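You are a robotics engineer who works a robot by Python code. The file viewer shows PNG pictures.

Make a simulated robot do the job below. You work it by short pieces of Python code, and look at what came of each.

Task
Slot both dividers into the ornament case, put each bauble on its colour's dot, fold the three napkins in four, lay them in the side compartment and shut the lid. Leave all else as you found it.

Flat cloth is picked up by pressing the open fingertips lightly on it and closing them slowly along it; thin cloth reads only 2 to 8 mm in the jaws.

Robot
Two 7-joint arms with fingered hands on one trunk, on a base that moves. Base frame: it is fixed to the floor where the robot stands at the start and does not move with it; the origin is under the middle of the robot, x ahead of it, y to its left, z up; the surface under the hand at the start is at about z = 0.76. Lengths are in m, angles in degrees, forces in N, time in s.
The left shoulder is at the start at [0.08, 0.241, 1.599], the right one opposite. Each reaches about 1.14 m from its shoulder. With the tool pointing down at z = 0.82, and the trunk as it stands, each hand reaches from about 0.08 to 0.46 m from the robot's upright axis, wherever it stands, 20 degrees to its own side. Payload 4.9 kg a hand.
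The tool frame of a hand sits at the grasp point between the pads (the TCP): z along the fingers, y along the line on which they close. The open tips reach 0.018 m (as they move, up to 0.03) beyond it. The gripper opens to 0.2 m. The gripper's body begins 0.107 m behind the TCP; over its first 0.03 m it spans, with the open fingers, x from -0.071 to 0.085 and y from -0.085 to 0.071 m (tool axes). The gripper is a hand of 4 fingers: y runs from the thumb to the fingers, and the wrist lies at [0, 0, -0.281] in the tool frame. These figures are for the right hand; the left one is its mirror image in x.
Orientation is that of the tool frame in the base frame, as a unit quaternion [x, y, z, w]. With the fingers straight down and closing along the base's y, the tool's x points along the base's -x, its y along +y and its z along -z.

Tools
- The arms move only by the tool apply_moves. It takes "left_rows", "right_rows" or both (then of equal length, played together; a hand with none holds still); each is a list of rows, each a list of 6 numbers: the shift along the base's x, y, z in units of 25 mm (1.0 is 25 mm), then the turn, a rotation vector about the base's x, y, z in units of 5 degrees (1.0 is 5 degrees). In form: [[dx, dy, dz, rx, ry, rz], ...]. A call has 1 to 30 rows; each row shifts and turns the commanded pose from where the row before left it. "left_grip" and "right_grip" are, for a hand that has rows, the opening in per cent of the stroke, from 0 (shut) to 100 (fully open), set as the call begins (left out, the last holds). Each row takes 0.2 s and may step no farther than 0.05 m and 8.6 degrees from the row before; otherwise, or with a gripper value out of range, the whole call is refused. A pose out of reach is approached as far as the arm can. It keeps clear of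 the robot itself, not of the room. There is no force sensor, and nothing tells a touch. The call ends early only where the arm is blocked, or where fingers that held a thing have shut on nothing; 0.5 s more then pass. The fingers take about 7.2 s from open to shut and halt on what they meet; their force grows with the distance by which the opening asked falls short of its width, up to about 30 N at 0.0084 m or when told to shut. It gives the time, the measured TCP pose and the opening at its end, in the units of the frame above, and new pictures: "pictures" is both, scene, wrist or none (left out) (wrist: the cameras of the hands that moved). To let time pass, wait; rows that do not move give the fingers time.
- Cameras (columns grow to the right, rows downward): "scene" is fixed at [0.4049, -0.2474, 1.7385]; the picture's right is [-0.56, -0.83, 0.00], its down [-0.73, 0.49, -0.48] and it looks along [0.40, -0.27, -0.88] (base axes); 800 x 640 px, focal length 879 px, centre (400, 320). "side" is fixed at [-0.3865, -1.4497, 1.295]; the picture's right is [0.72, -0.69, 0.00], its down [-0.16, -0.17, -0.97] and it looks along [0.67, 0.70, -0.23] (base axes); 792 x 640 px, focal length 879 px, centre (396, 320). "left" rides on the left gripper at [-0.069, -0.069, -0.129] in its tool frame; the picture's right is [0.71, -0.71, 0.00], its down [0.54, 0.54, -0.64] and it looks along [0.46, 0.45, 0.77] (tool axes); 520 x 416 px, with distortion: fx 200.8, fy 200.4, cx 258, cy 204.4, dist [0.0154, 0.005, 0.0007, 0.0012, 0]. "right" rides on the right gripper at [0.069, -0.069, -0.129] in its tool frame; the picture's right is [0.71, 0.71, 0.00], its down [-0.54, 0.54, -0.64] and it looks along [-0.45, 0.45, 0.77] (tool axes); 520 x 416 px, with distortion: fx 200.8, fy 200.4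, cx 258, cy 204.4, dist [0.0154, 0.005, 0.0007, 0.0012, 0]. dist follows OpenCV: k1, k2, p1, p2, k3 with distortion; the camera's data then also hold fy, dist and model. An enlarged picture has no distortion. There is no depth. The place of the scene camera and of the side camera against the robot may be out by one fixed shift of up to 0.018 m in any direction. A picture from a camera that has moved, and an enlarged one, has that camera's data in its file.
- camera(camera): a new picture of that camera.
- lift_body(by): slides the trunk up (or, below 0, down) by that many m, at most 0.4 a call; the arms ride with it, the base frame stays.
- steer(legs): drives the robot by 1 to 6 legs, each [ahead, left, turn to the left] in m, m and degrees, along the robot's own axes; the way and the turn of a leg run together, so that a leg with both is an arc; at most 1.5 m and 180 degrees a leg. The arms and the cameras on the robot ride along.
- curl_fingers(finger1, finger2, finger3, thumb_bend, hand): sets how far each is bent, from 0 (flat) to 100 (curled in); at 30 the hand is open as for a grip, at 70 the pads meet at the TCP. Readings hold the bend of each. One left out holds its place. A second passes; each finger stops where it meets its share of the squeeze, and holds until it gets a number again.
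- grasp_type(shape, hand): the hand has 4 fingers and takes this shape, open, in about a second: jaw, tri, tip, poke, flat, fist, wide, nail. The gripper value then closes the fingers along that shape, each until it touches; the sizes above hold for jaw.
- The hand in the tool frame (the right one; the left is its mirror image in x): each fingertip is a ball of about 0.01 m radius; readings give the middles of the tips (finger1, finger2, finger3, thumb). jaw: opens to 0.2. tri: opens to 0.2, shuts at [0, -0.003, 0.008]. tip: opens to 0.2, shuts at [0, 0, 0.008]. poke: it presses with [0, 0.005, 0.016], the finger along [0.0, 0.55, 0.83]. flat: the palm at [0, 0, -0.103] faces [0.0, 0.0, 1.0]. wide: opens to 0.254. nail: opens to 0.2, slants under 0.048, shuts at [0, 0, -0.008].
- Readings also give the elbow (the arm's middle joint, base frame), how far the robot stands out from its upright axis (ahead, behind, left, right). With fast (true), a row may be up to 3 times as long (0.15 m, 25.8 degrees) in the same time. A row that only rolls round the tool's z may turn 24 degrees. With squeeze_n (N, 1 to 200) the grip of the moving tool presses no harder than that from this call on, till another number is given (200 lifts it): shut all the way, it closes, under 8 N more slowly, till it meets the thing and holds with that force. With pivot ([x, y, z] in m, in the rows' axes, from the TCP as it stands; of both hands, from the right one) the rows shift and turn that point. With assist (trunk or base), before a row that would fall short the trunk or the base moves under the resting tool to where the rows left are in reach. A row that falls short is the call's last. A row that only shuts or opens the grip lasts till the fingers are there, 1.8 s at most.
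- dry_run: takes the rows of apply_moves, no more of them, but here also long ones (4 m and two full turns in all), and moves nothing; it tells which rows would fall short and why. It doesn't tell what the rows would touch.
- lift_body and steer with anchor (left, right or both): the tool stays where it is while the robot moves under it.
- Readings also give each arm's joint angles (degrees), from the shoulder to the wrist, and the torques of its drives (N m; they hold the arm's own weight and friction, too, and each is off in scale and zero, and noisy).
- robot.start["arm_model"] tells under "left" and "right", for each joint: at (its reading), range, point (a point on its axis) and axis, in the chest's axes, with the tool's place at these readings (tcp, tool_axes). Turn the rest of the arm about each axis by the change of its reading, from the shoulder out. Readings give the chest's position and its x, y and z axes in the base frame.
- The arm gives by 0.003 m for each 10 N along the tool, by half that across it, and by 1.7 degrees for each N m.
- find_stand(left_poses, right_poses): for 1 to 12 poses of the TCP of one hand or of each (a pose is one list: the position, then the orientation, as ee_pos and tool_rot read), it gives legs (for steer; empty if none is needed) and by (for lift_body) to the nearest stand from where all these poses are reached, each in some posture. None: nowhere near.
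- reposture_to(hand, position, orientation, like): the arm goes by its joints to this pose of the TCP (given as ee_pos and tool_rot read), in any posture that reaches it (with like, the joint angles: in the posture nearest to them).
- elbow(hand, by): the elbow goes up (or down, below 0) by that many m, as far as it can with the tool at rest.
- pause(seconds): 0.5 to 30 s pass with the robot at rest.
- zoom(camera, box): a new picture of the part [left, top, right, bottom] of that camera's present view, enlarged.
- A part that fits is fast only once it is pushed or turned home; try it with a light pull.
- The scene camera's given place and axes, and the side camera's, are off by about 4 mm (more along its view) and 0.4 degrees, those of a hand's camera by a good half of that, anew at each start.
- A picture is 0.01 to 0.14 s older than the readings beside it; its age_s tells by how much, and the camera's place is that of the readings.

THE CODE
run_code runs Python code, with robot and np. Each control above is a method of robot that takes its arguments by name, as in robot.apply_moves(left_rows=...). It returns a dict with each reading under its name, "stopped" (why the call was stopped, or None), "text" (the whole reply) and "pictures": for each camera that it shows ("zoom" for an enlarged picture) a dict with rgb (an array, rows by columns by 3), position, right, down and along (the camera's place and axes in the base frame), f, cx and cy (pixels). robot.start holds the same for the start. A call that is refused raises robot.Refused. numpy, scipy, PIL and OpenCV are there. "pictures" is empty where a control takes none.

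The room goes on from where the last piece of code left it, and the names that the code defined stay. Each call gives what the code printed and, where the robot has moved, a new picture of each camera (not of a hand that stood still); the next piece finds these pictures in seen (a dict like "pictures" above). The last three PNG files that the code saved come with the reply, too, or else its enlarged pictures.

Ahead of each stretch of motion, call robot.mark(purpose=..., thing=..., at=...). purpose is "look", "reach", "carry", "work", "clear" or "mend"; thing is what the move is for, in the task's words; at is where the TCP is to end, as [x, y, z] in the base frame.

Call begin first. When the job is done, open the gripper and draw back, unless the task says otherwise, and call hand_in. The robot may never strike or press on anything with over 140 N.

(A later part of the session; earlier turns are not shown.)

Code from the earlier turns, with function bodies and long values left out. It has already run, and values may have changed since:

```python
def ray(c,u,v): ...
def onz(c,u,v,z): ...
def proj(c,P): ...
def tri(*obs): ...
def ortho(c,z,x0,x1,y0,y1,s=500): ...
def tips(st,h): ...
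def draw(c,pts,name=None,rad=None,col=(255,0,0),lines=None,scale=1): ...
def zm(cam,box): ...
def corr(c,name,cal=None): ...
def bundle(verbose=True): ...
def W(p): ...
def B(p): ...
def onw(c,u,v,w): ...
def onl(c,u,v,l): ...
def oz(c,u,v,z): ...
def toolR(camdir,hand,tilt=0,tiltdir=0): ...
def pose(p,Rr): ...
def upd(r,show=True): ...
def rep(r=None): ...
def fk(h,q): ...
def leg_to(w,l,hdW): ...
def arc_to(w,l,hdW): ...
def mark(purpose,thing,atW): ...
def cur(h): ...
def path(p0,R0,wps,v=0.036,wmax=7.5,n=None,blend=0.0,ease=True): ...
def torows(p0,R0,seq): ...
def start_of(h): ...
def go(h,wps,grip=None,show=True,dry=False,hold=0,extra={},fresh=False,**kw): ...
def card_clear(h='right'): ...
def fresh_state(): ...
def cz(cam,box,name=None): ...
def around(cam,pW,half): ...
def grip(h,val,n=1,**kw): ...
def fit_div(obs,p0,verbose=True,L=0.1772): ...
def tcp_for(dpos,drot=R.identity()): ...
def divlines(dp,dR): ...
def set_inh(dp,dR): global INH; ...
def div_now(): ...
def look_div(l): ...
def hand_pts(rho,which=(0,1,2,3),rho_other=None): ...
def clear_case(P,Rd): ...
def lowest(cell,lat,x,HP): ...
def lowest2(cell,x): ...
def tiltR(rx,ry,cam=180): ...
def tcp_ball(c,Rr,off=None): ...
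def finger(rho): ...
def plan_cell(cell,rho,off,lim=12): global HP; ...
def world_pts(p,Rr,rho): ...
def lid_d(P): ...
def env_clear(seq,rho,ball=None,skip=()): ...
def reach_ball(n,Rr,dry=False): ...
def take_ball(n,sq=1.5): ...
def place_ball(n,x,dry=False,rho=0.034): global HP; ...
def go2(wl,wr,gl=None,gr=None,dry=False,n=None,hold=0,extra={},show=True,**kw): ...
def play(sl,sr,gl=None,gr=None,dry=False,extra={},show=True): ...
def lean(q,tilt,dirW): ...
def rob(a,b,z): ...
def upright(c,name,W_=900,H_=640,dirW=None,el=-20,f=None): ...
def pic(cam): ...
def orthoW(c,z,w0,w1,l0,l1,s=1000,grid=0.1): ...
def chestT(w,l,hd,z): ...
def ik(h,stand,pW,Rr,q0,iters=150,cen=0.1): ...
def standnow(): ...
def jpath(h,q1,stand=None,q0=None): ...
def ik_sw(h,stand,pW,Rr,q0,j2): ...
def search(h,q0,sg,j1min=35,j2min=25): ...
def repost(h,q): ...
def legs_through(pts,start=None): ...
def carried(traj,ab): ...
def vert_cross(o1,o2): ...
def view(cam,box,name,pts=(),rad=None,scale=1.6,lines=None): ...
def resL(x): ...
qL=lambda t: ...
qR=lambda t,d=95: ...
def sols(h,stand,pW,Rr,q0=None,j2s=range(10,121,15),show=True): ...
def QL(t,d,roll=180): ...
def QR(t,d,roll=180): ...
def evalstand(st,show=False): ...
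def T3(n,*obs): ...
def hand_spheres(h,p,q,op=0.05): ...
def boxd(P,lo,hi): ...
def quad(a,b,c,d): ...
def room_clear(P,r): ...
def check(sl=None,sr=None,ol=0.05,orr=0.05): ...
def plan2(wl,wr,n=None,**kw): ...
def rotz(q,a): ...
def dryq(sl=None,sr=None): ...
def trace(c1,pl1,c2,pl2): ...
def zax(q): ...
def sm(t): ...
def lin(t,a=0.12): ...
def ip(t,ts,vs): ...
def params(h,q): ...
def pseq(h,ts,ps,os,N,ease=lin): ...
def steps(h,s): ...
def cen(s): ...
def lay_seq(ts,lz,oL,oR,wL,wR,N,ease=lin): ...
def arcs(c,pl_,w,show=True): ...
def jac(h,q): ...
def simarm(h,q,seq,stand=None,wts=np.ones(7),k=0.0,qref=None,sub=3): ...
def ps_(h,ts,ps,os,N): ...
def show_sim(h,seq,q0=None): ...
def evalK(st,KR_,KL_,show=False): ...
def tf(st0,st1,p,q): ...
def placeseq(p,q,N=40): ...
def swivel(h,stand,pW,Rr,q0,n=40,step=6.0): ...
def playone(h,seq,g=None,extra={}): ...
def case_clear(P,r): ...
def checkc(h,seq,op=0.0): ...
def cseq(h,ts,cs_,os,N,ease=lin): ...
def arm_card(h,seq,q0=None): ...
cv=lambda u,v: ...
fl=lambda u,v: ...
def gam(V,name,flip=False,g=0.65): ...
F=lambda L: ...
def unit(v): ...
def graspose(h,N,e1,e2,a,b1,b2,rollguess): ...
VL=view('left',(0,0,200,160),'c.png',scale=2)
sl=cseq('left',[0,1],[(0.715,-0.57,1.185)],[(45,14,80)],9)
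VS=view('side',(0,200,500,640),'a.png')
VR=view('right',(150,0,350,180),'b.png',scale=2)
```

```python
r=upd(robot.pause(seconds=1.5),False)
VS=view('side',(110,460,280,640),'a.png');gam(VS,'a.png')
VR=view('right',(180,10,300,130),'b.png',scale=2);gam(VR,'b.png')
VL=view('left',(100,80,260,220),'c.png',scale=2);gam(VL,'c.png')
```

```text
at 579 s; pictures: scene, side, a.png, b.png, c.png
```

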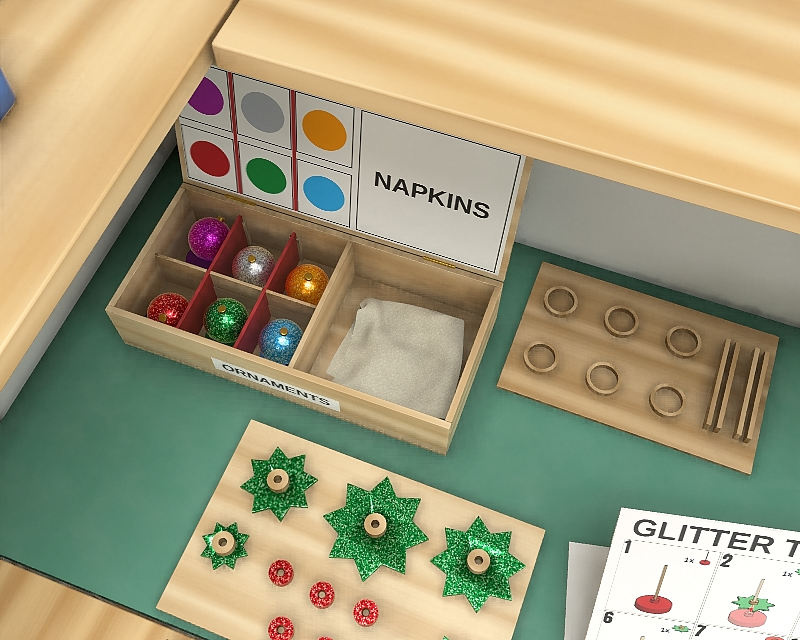

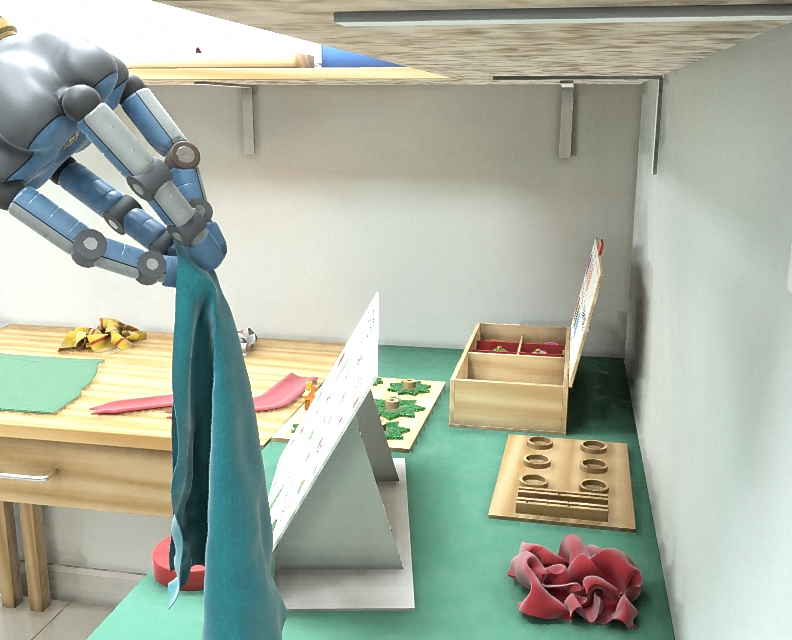

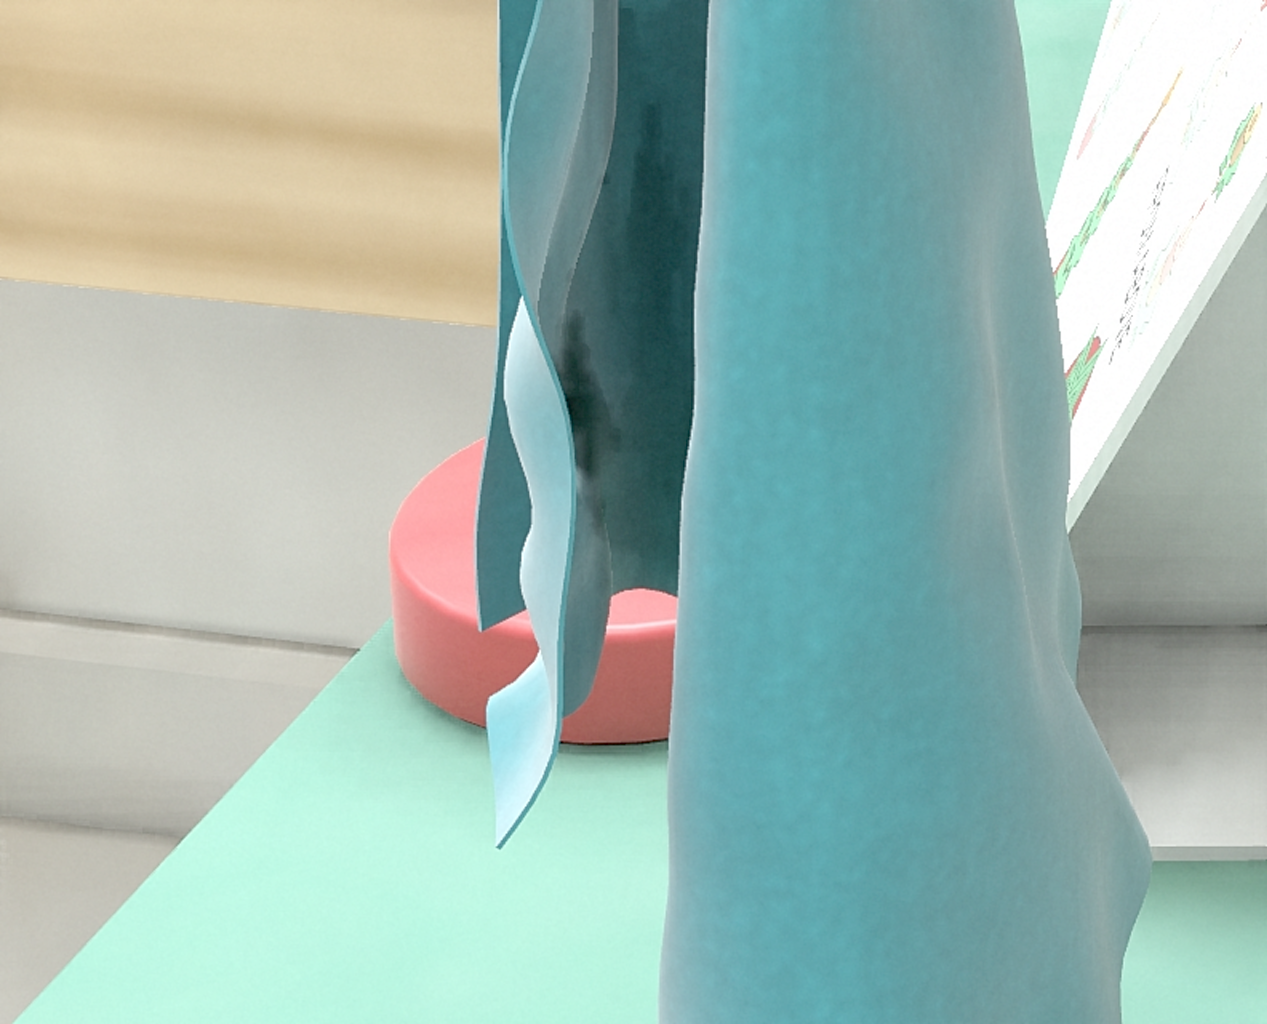

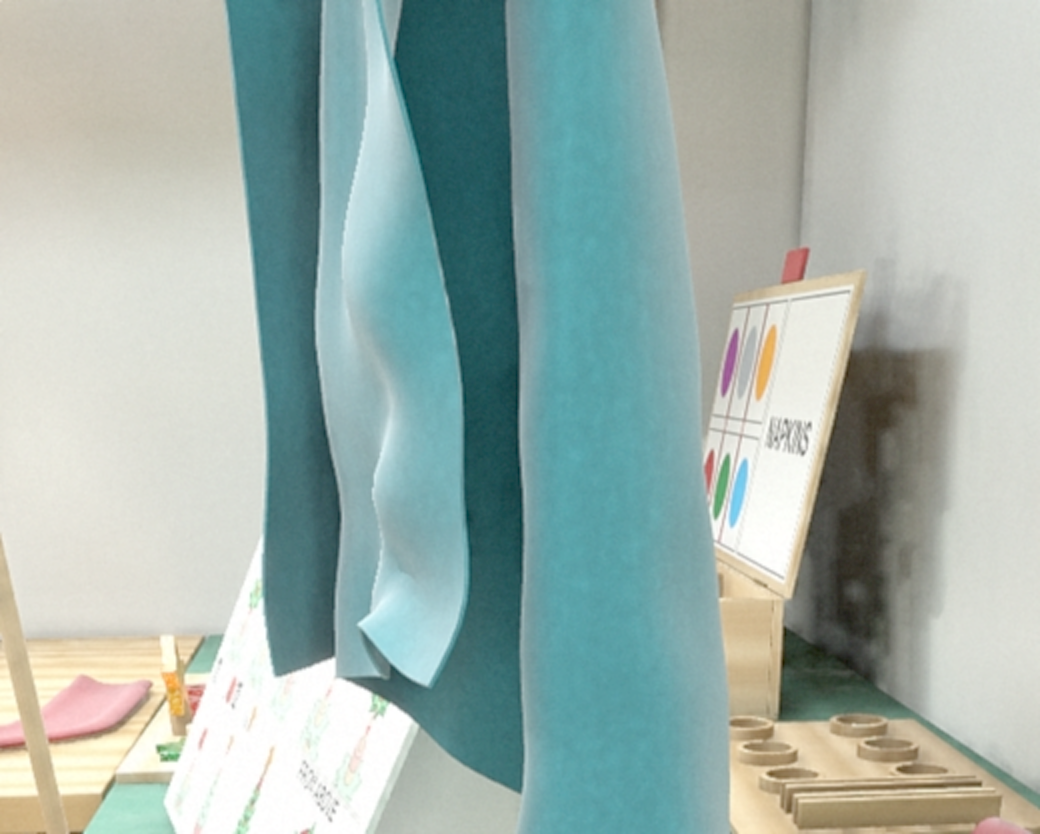

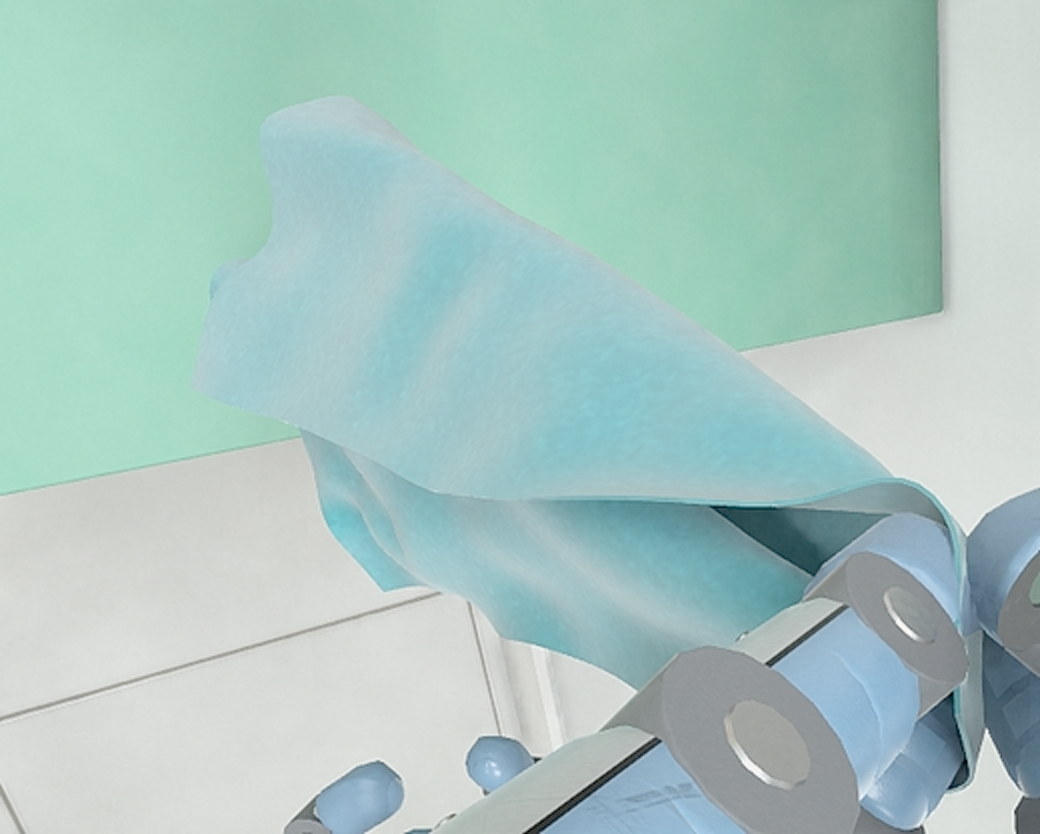

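```python
Fc=T3('F',(VS,499,848),(VR,430,686),(VL,385,590))
H1=T3('hem',(VS,490,698),(VR,360,625),(VL,325,522))
up=trace(VS,[(535,795),(555,750),(565,620),(573,470),(560,390),(525,295)],VR,[(430,686),(450,650),(463,610),(467,540),(464,420),(455,330),(435,230),(410,110),(385,20)])
Dc=T3('D',(VS,483,630),(VR,275,676),(VL,195,387))
dr=trace(VS,[(665,950),(672,700),(688,470),(700,250)],VR,[(524,830),(522,600),(520,400),(515,200),(508,20)])
T3('loop',(VS,585,700),(VR,385,680));T3('loop2',(VS,570,715),(VR,337,678))
```

```text
F [ 0.7107 -0.6368  0.9447] [2.8 0.9 3.5] d from L 0.254 R 0.126
hem [ 0.6992 -0.6122  0.9502] [1.9 1.6 3.4] d from L 0.244 R 0.152
(535, 795) [ 0.7158 -0.6305  0.95  ] 0.0
(555, 750) [ 0.718  -0.6287  0.9554] 0.0
(565, 620) [ 0.7197 -0.6274  0.9728] 0.1
(573, 470) [ 0.7196 -0.6227  0.9906] 0.1
(560, 390) [ 0.718  -0.6217  1.0007] 0.1
(525, 295) [ 0.7154 -0.6243  1.0144] 0.1
D [ 0.6811 -0.576   0.9373] [1.4 1.4 2.2] d from L 0.255 R 0.187
(665, 950) [ 0.7269 -0.6195  0.9229] 0.0
(672, 700) [ 0.7285 -0.6171  0.957 ] 0.1
(688, 470) [ 0.7298 -0.6119  0.9862] 0.1
(700, 250) [ 0.7305 -0.6062  1.0133] 0.1
loop [ 0.7035 -0.5895  0.938 ] [0.3 0.3] d from L 0.253 R 0.17
loop2 [ 0.6969 -0.5854  0.9355] [3.1 3.1] d from L 0.256 R 0.174
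at 579 s; pictures: none, as the robot has not moved
```

```python
sl=cseq('left',[0,1],[(0.715,-0.57,1.19)],[(45,8,50)],8)
sr=cseq('right',[0,1],[(0.725,-0.715,0.925)],[(100,88,0)],8)
print(steps('left',sl));check(sl,sr,0.0,0.044);ql_=show_sim('left',sl);show_sim('right',sr)
r=play(sl+[sl[-1]]*10,sr+[sr[-1]]*10,gr=16)
VS=view('side',(110,460,280,640),'a.png');gam(VS,'a.png')
VR=view('right',(180,30,320,170),'b.png',scale=2);gam(VR,'b.png')
VL=view('left',(100,80,280,240),'c.png',scale=2);gam(VL,'c.png')
```

```text
(np.float64(0.001), np.float64(4.9))
clear: {'Lshelf': (0.057, 7)}
left end [  23.  117. -110.  119.   53.  -43.  -89.] elbow [ 0.22 -0.38  1.59] min margin [ 84.   7.  37.  28. 111.  60.  83.] J2 range 109.0 117.0
right end [ 26. -11.   4.  97. 102. -75.  38.] elbow [ 0.32 -1.1   0.95] min margin [ 80.  51. 141.  47.  62.  40. 134.] J2 range -15.0 -11.0
ok t 582.6 chest 1.3913
  left tcp [ 0.7097 -0.5701  1.1951] err mm [ 0.3  0.7 -0.6] rot 0.5 grip 0.0 elbow [ 0.205 -0.347  1.523] q [26.3, 108.2, -101.9, 119.6, 53.7, -50.9, -97.9]
  right tcp [ 0.7242 -0.7225  0.9239] err mm [-0.5  0.4  0.3] rot 0.3 grip 0.032 elbow [ 0.314 -1.101  0.945] q [25.9, -11.4, 4.0, 97.7, 102.2, -74.7, 38.2]
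at 584 s; pictures: scene, right, left, side, a.png, b.png, c.png
```

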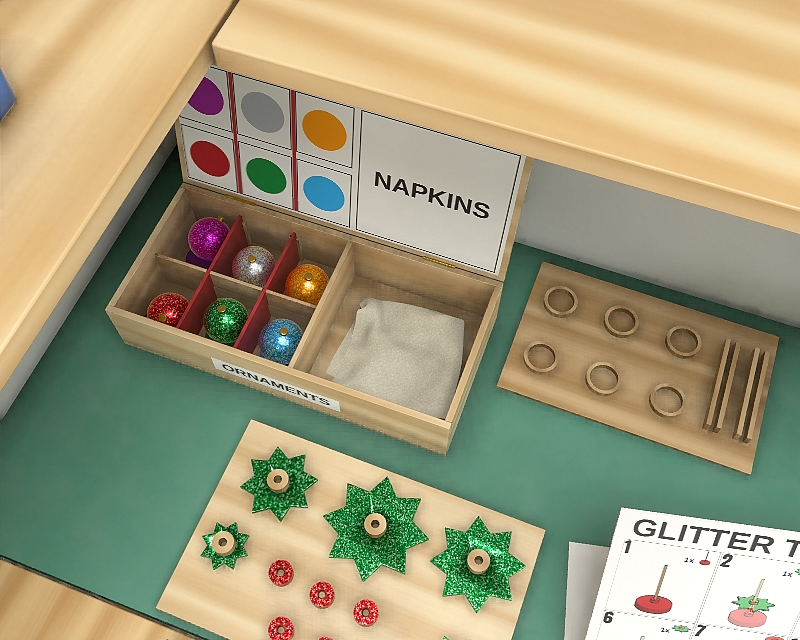

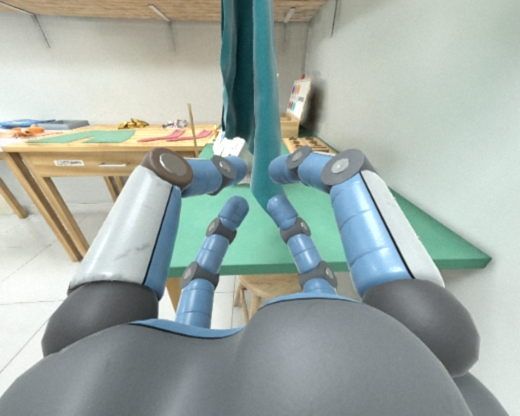

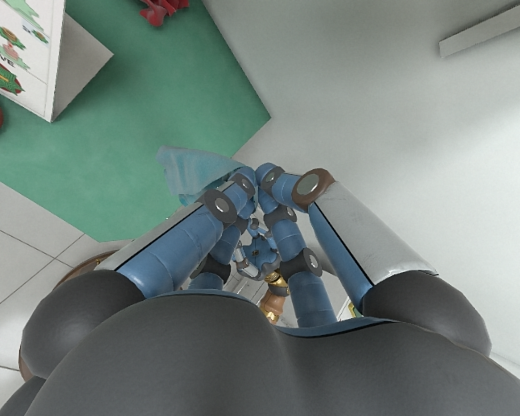

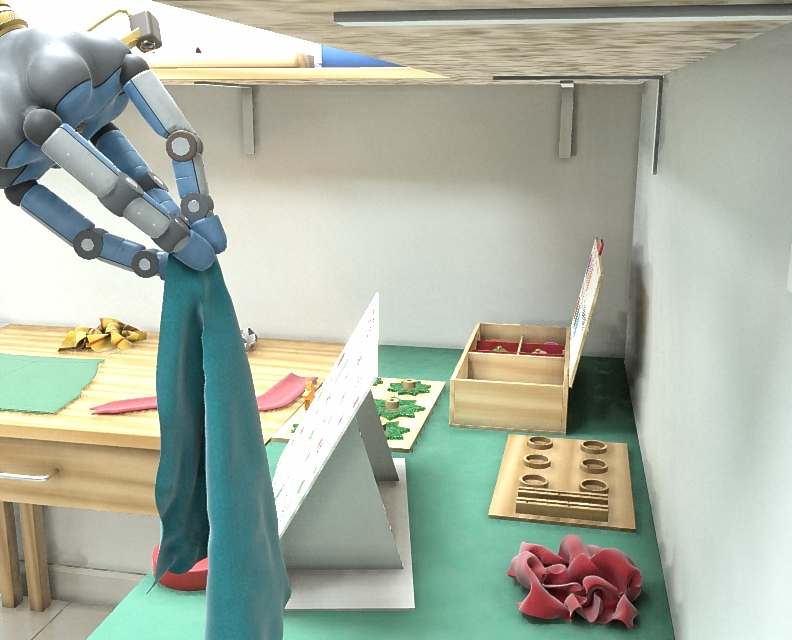

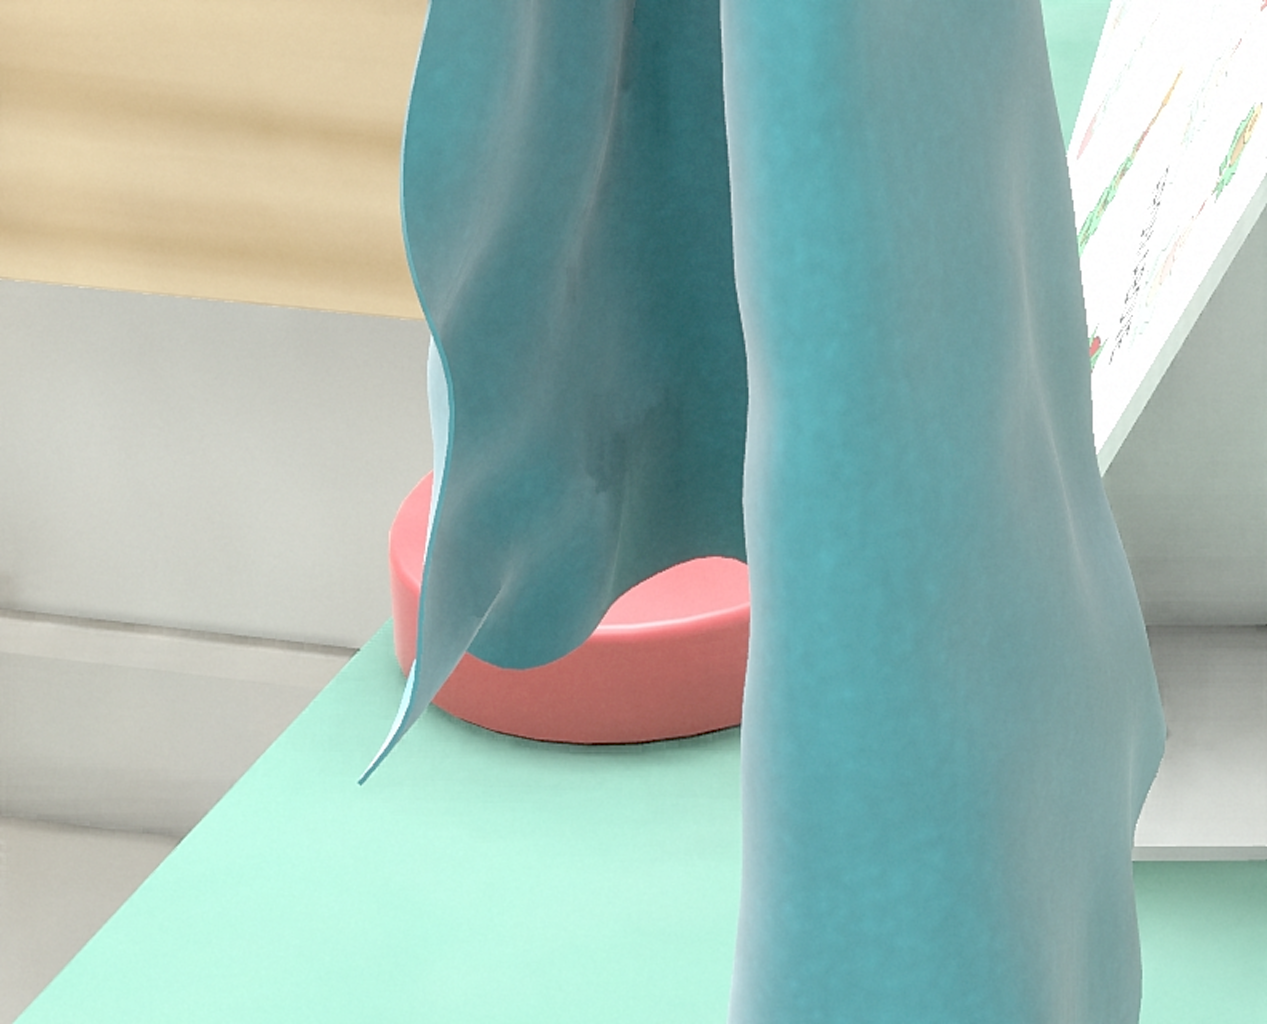

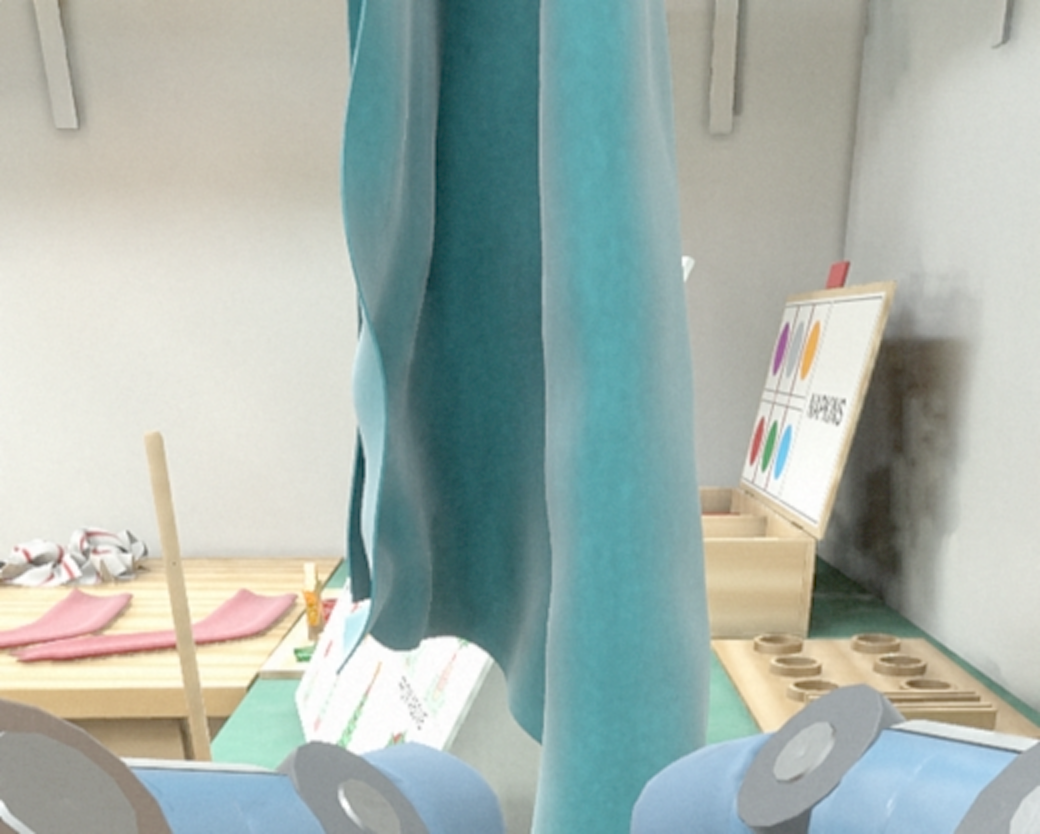

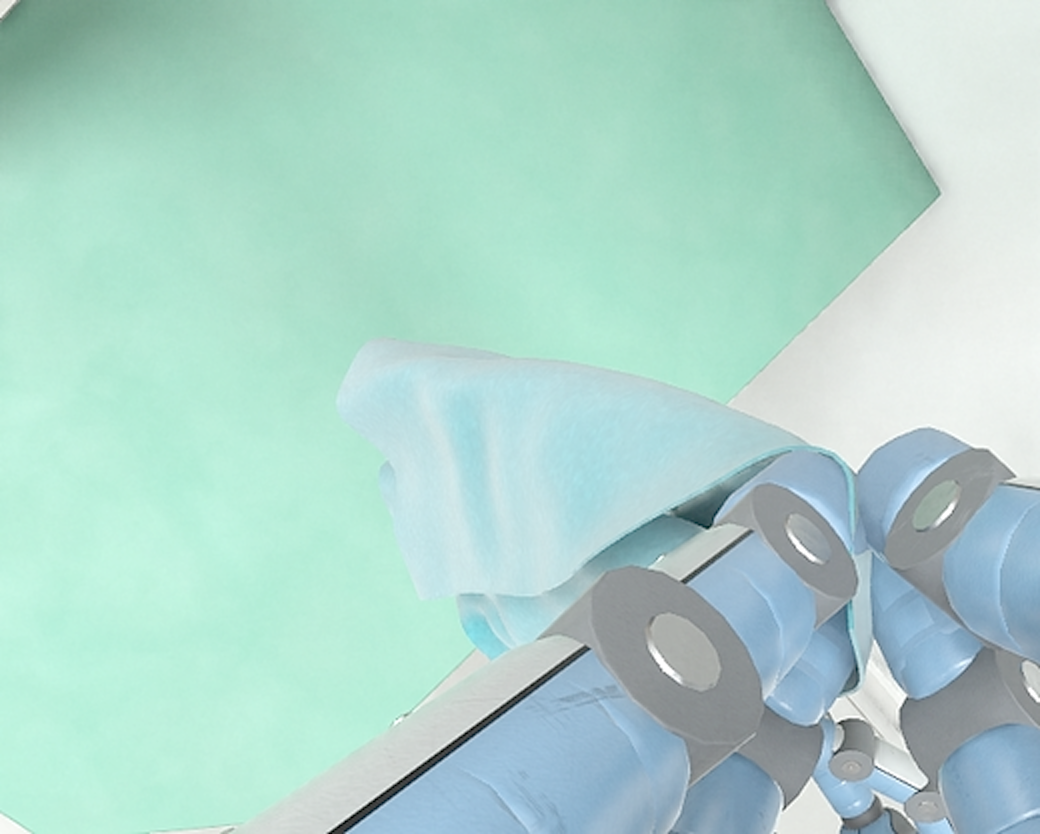

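```python
VS=view('side',(110,460,280,640),'a.png');gam(VS,'a.png')
VR=view('right',(200,80,270,150),'b.png',scale=2);gam(VR,'b.png')
```

```text
at 584 s; pictures: a.png, b.png
```

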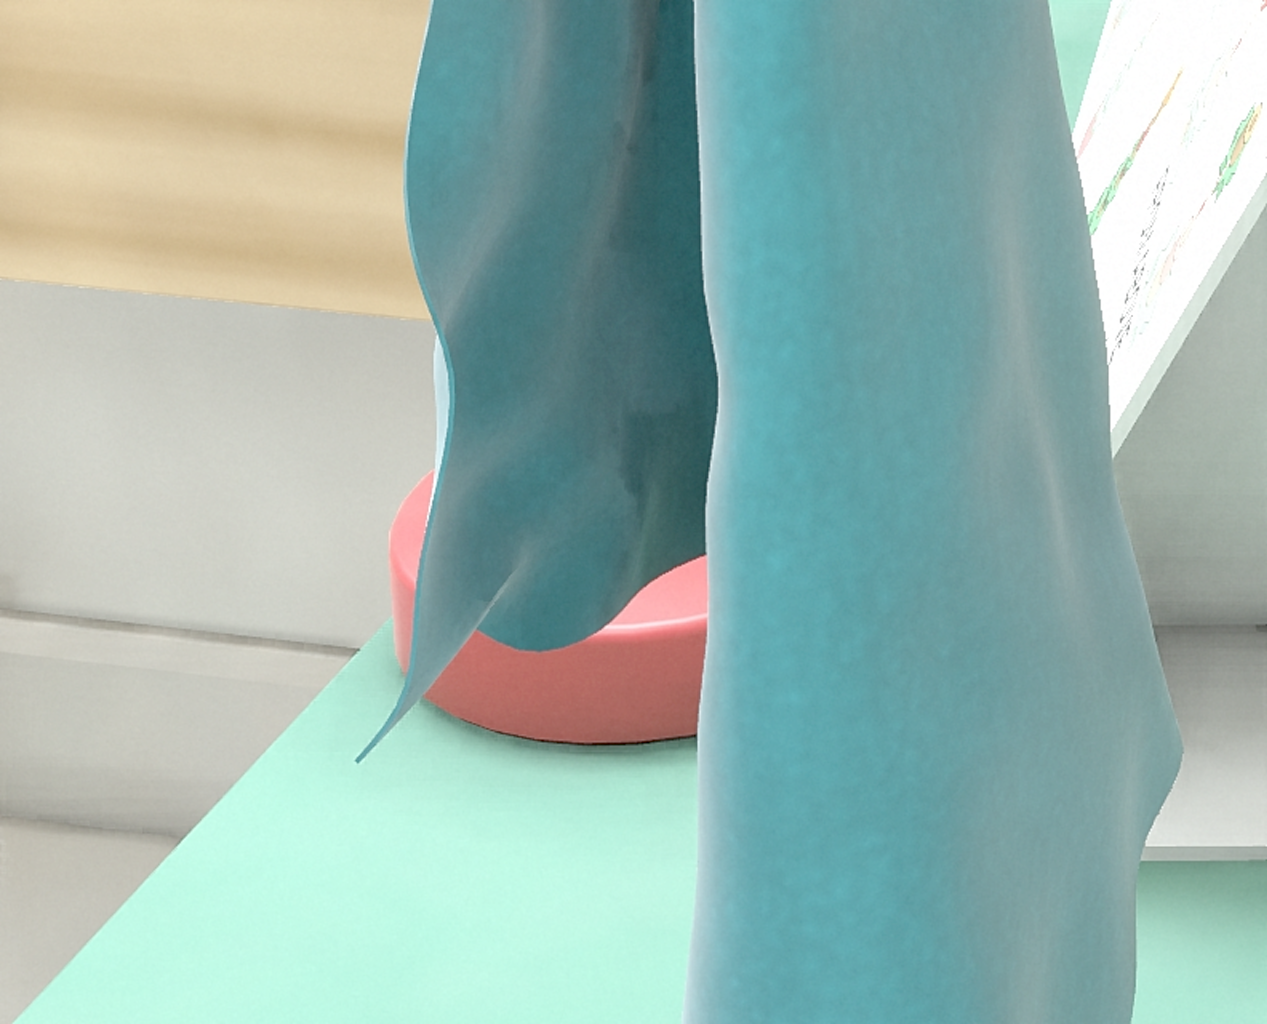

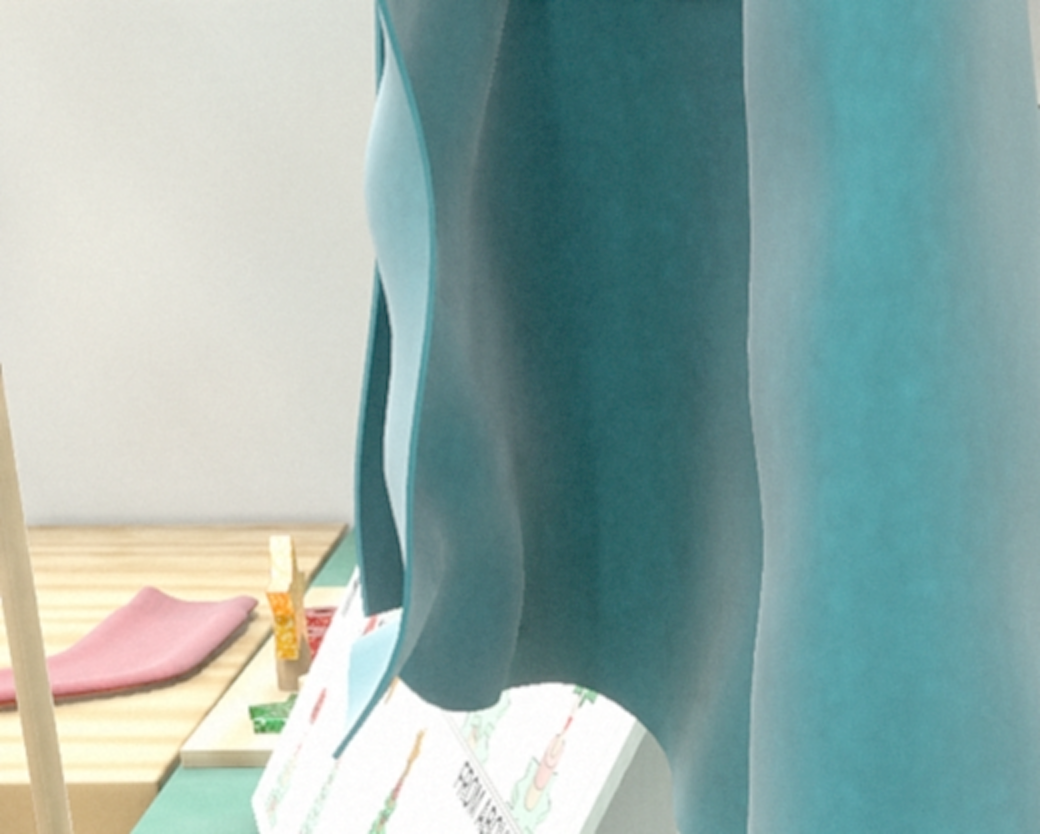

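```python
Fc=T3('F',(VS,357,762),(VR,335,756))
up=trace(VS,[(408,690),(420,590),(440,480),(452,390)],VR,[(335,756),(380,690),(402,640),(410,550),(418,420),(432,280),(428,150),(400,50)])
hem=trace(VR,[(350,650),(385,625)],VS,[(357,762),(410,700),(445,665),(480,625),(520,570)])
T3('loop',(VS,540,650),(VR,460,711));T3('drape',(VS,703,600),(VR,760,600))
c,z,oG=graspose('right',Fc,(0.008,0.03,0.006),up[2]-Fc,20,0.02,0.019,0)
```

```text
F [ 0.6826 -0.6128  0.9401] [0.1 0.1] d from L 0.26 R 0.118
(408, 690) [ 0.6905 -0.6133  0.9517] 0.0
(420, 590) [ 0.6927 -0.6126  0.9657] 0.0
(440, 480) [ 0.6948 -0.6094  0.9797] 0.0
(452, 390) [ 0.6956 -0.6062  0.9907] 0.0
(350, 650) [ 0.6788 -0.5589  0.9391] 1.3
(385, 625) [ 0.6839 -0.5682  0.9442] 0.6
loop [ 0.692  -0.578   0.9373] [0.7 0.7] d from L 0.259 R 0.149
drape [ 0.7247 -0.5935  0.9543] [3.5 3.5] d from L 0.242 R 0.133
lean 120 dir 69 roll -19 centre [ 0.6932 -0.5923  0.962 ] normal [ 0.94 -0.2  -0.28]
at 584 s; pictures: none, as the robot has not moved
```

```python
c=np.array([0.691,-0.5935,0.963]);oG=(108,83,-8);z=zax(QR(*oG))
sr=cseq('right',[0,1],[c-0.052*z],[oG],6);print(steps('right',sr));check(None,sr,0.0,0.032);show_sim('right',sr)
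mark('reach','blue napkin',c-0.008*z)
r=playone('right',sr+[sr[-1]]*2)
VS=view('side',(90,470,280,640),'a.png');gam(VS,'a.png')
VR=view('right',(200,90,320,210),'b.png',scale=2);gam(VR,'b.png')
```

```text
(np.float64(0.016), np.float64(2.2))
clear: {'Lshelf': (0.058, 5)}
right end [ 24. -14.  -7.  97. 114. -61.  34.] elbow [ 0.29 -1.1   0.95] min margin [ 81.  52. 140.  50.  50.  42. 134.] J2 range -14.0 -12.0
ok t 585.6 right tcp [ 0.6831 -0.6492  0.9446] err mm [-0.9  0.9  0.1] grip 0.032 elbow [ 0.287 -1.104  0.949] q [23.5, -14.7, -6.9, 98.1, 113.3, -59.9, 33.9] chest 1.3913
at 586 s; pictures: scene, right, side, a.png, b.png
```

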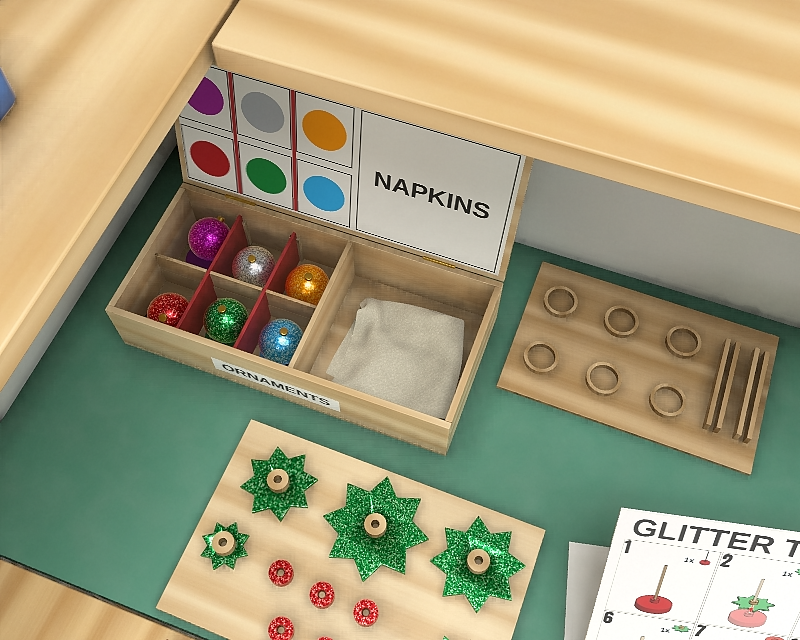

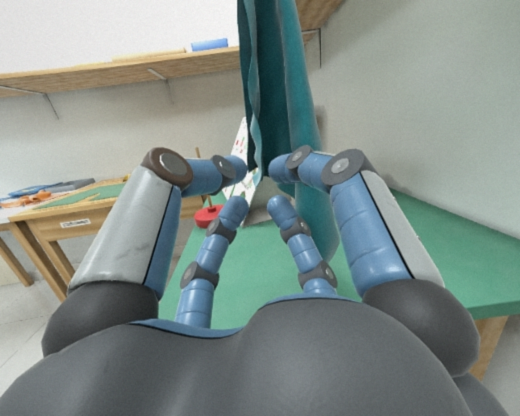

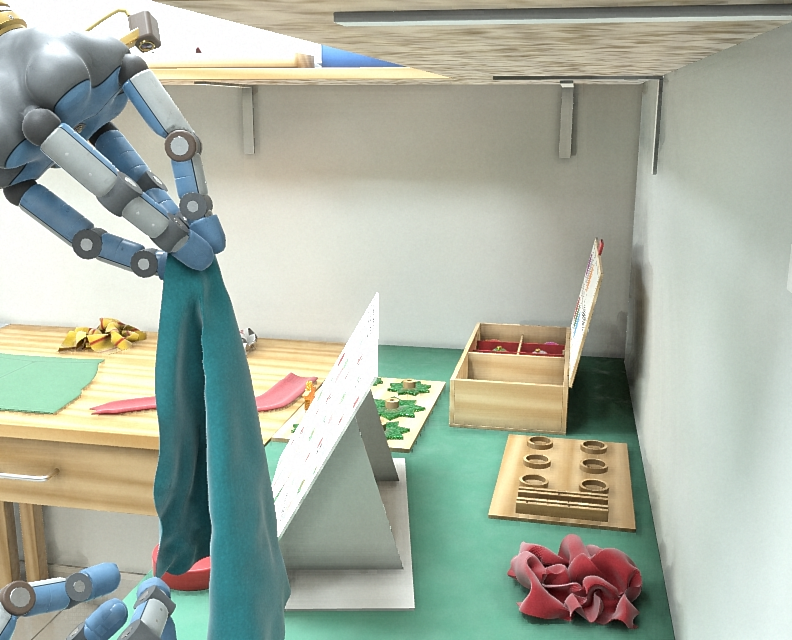

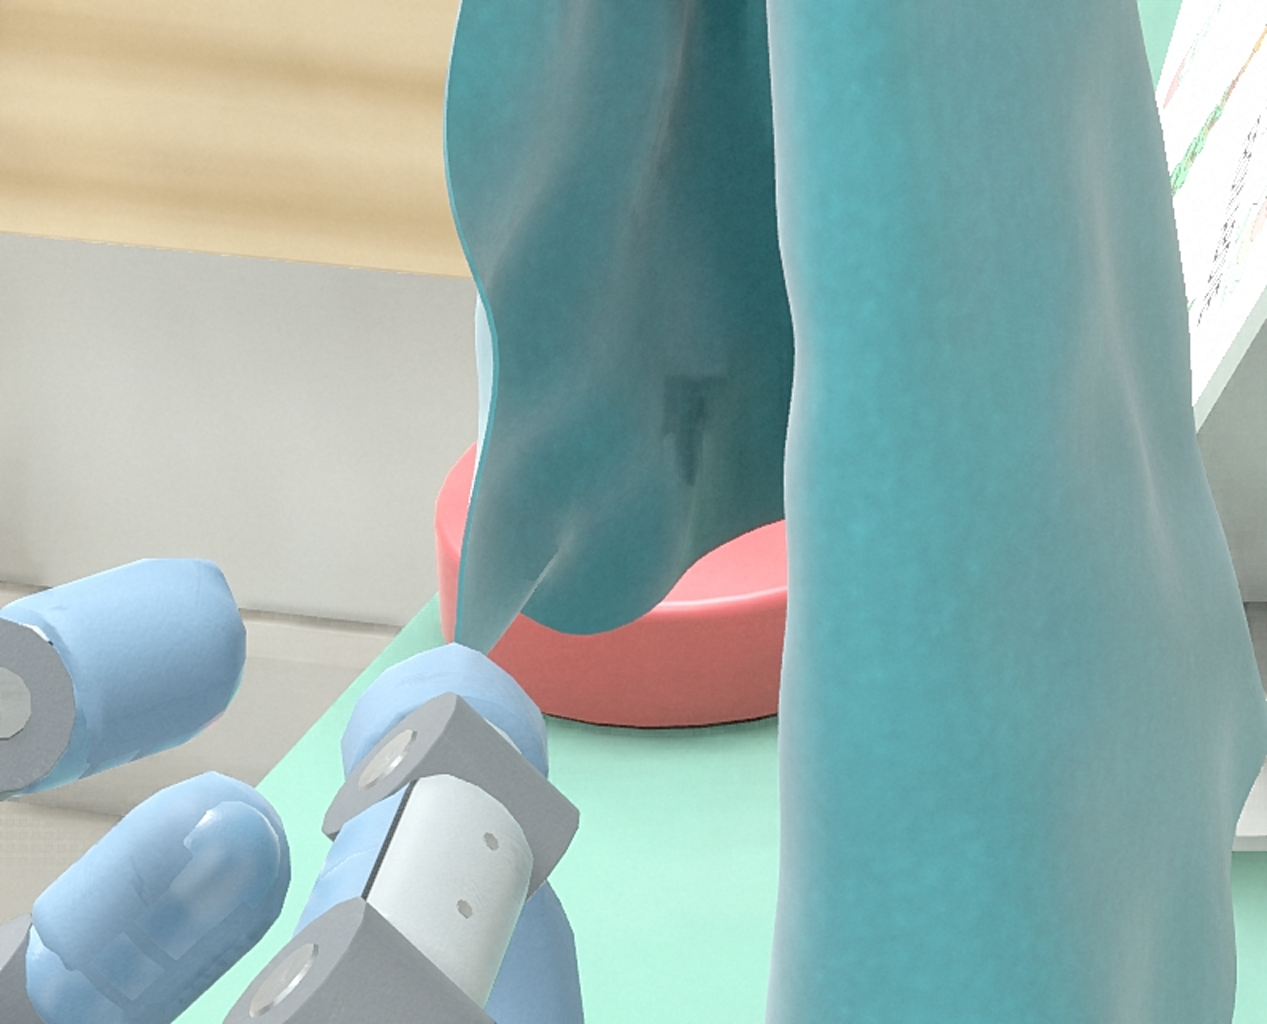

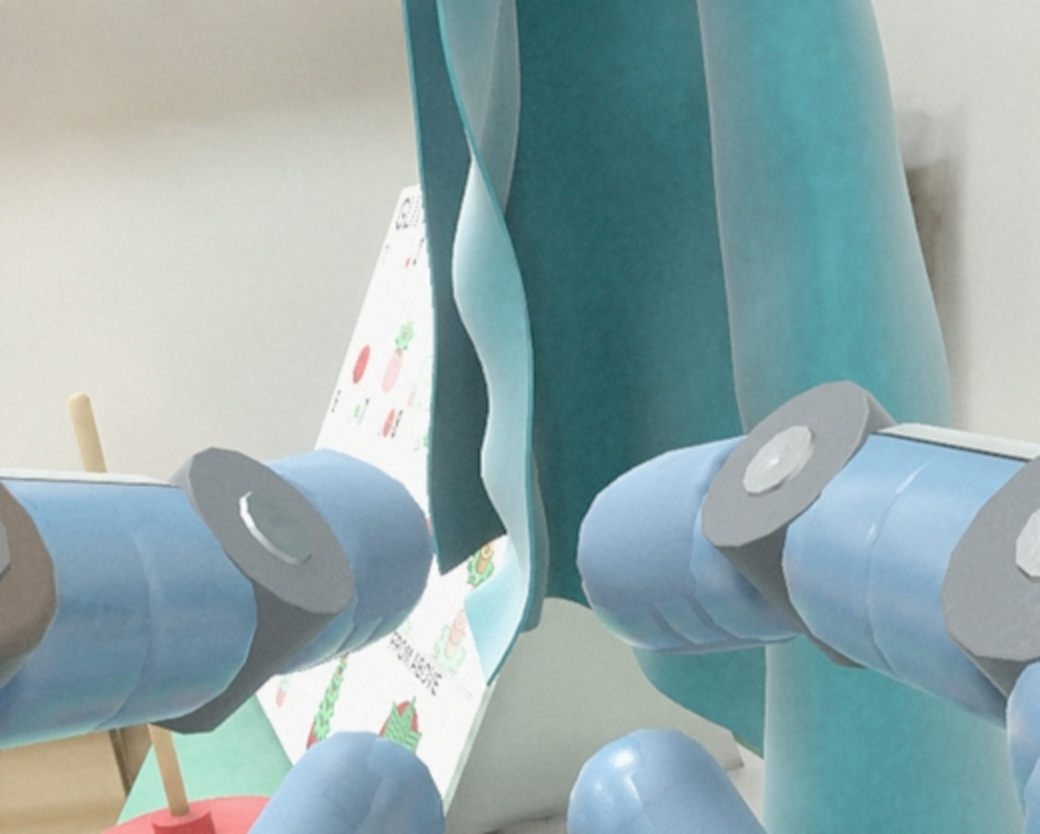

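```python
sr=cseq('right',[0,1],[c+[0.0005,-0.001,0]],[oG],5,ease=lambda x:x*x*(3-2*x))
r=playone('right',sr)
r=grip('right',0,squeeze_n=12)
VS=view('side',(90,470,280,640),'a.png');gam(VS,'a.png')
VR=view('right',(200,110,320,230),'b.png',scale=2);gam(VR,'b.png')
```

```text
ok t 587.1 right tcp [ 0.69   -0.6014  0.9604] err mm [-0.6  0.6 -0.1] grip 0.032 elbow [ 0.312 -1.093  0.945] q [21.9, -11.3, -11.0, 97.3, 113.4, -53.5, 34.0] chest 1.3913
None t 589.3 tcp [ 0.69   -0.601   0.9608] grip 0.0 [66.0, 67.0, 66.0, 70.0] [[0.0103, 0.0033, 0.0134], [0.0004, 0.0121, 0.0124], [-0.0117, 0.0011, 0.0127], [0.0, -0.0082, 0.0122]]
at 590 s; pictures: scene, right, side, a.png, b.png
```

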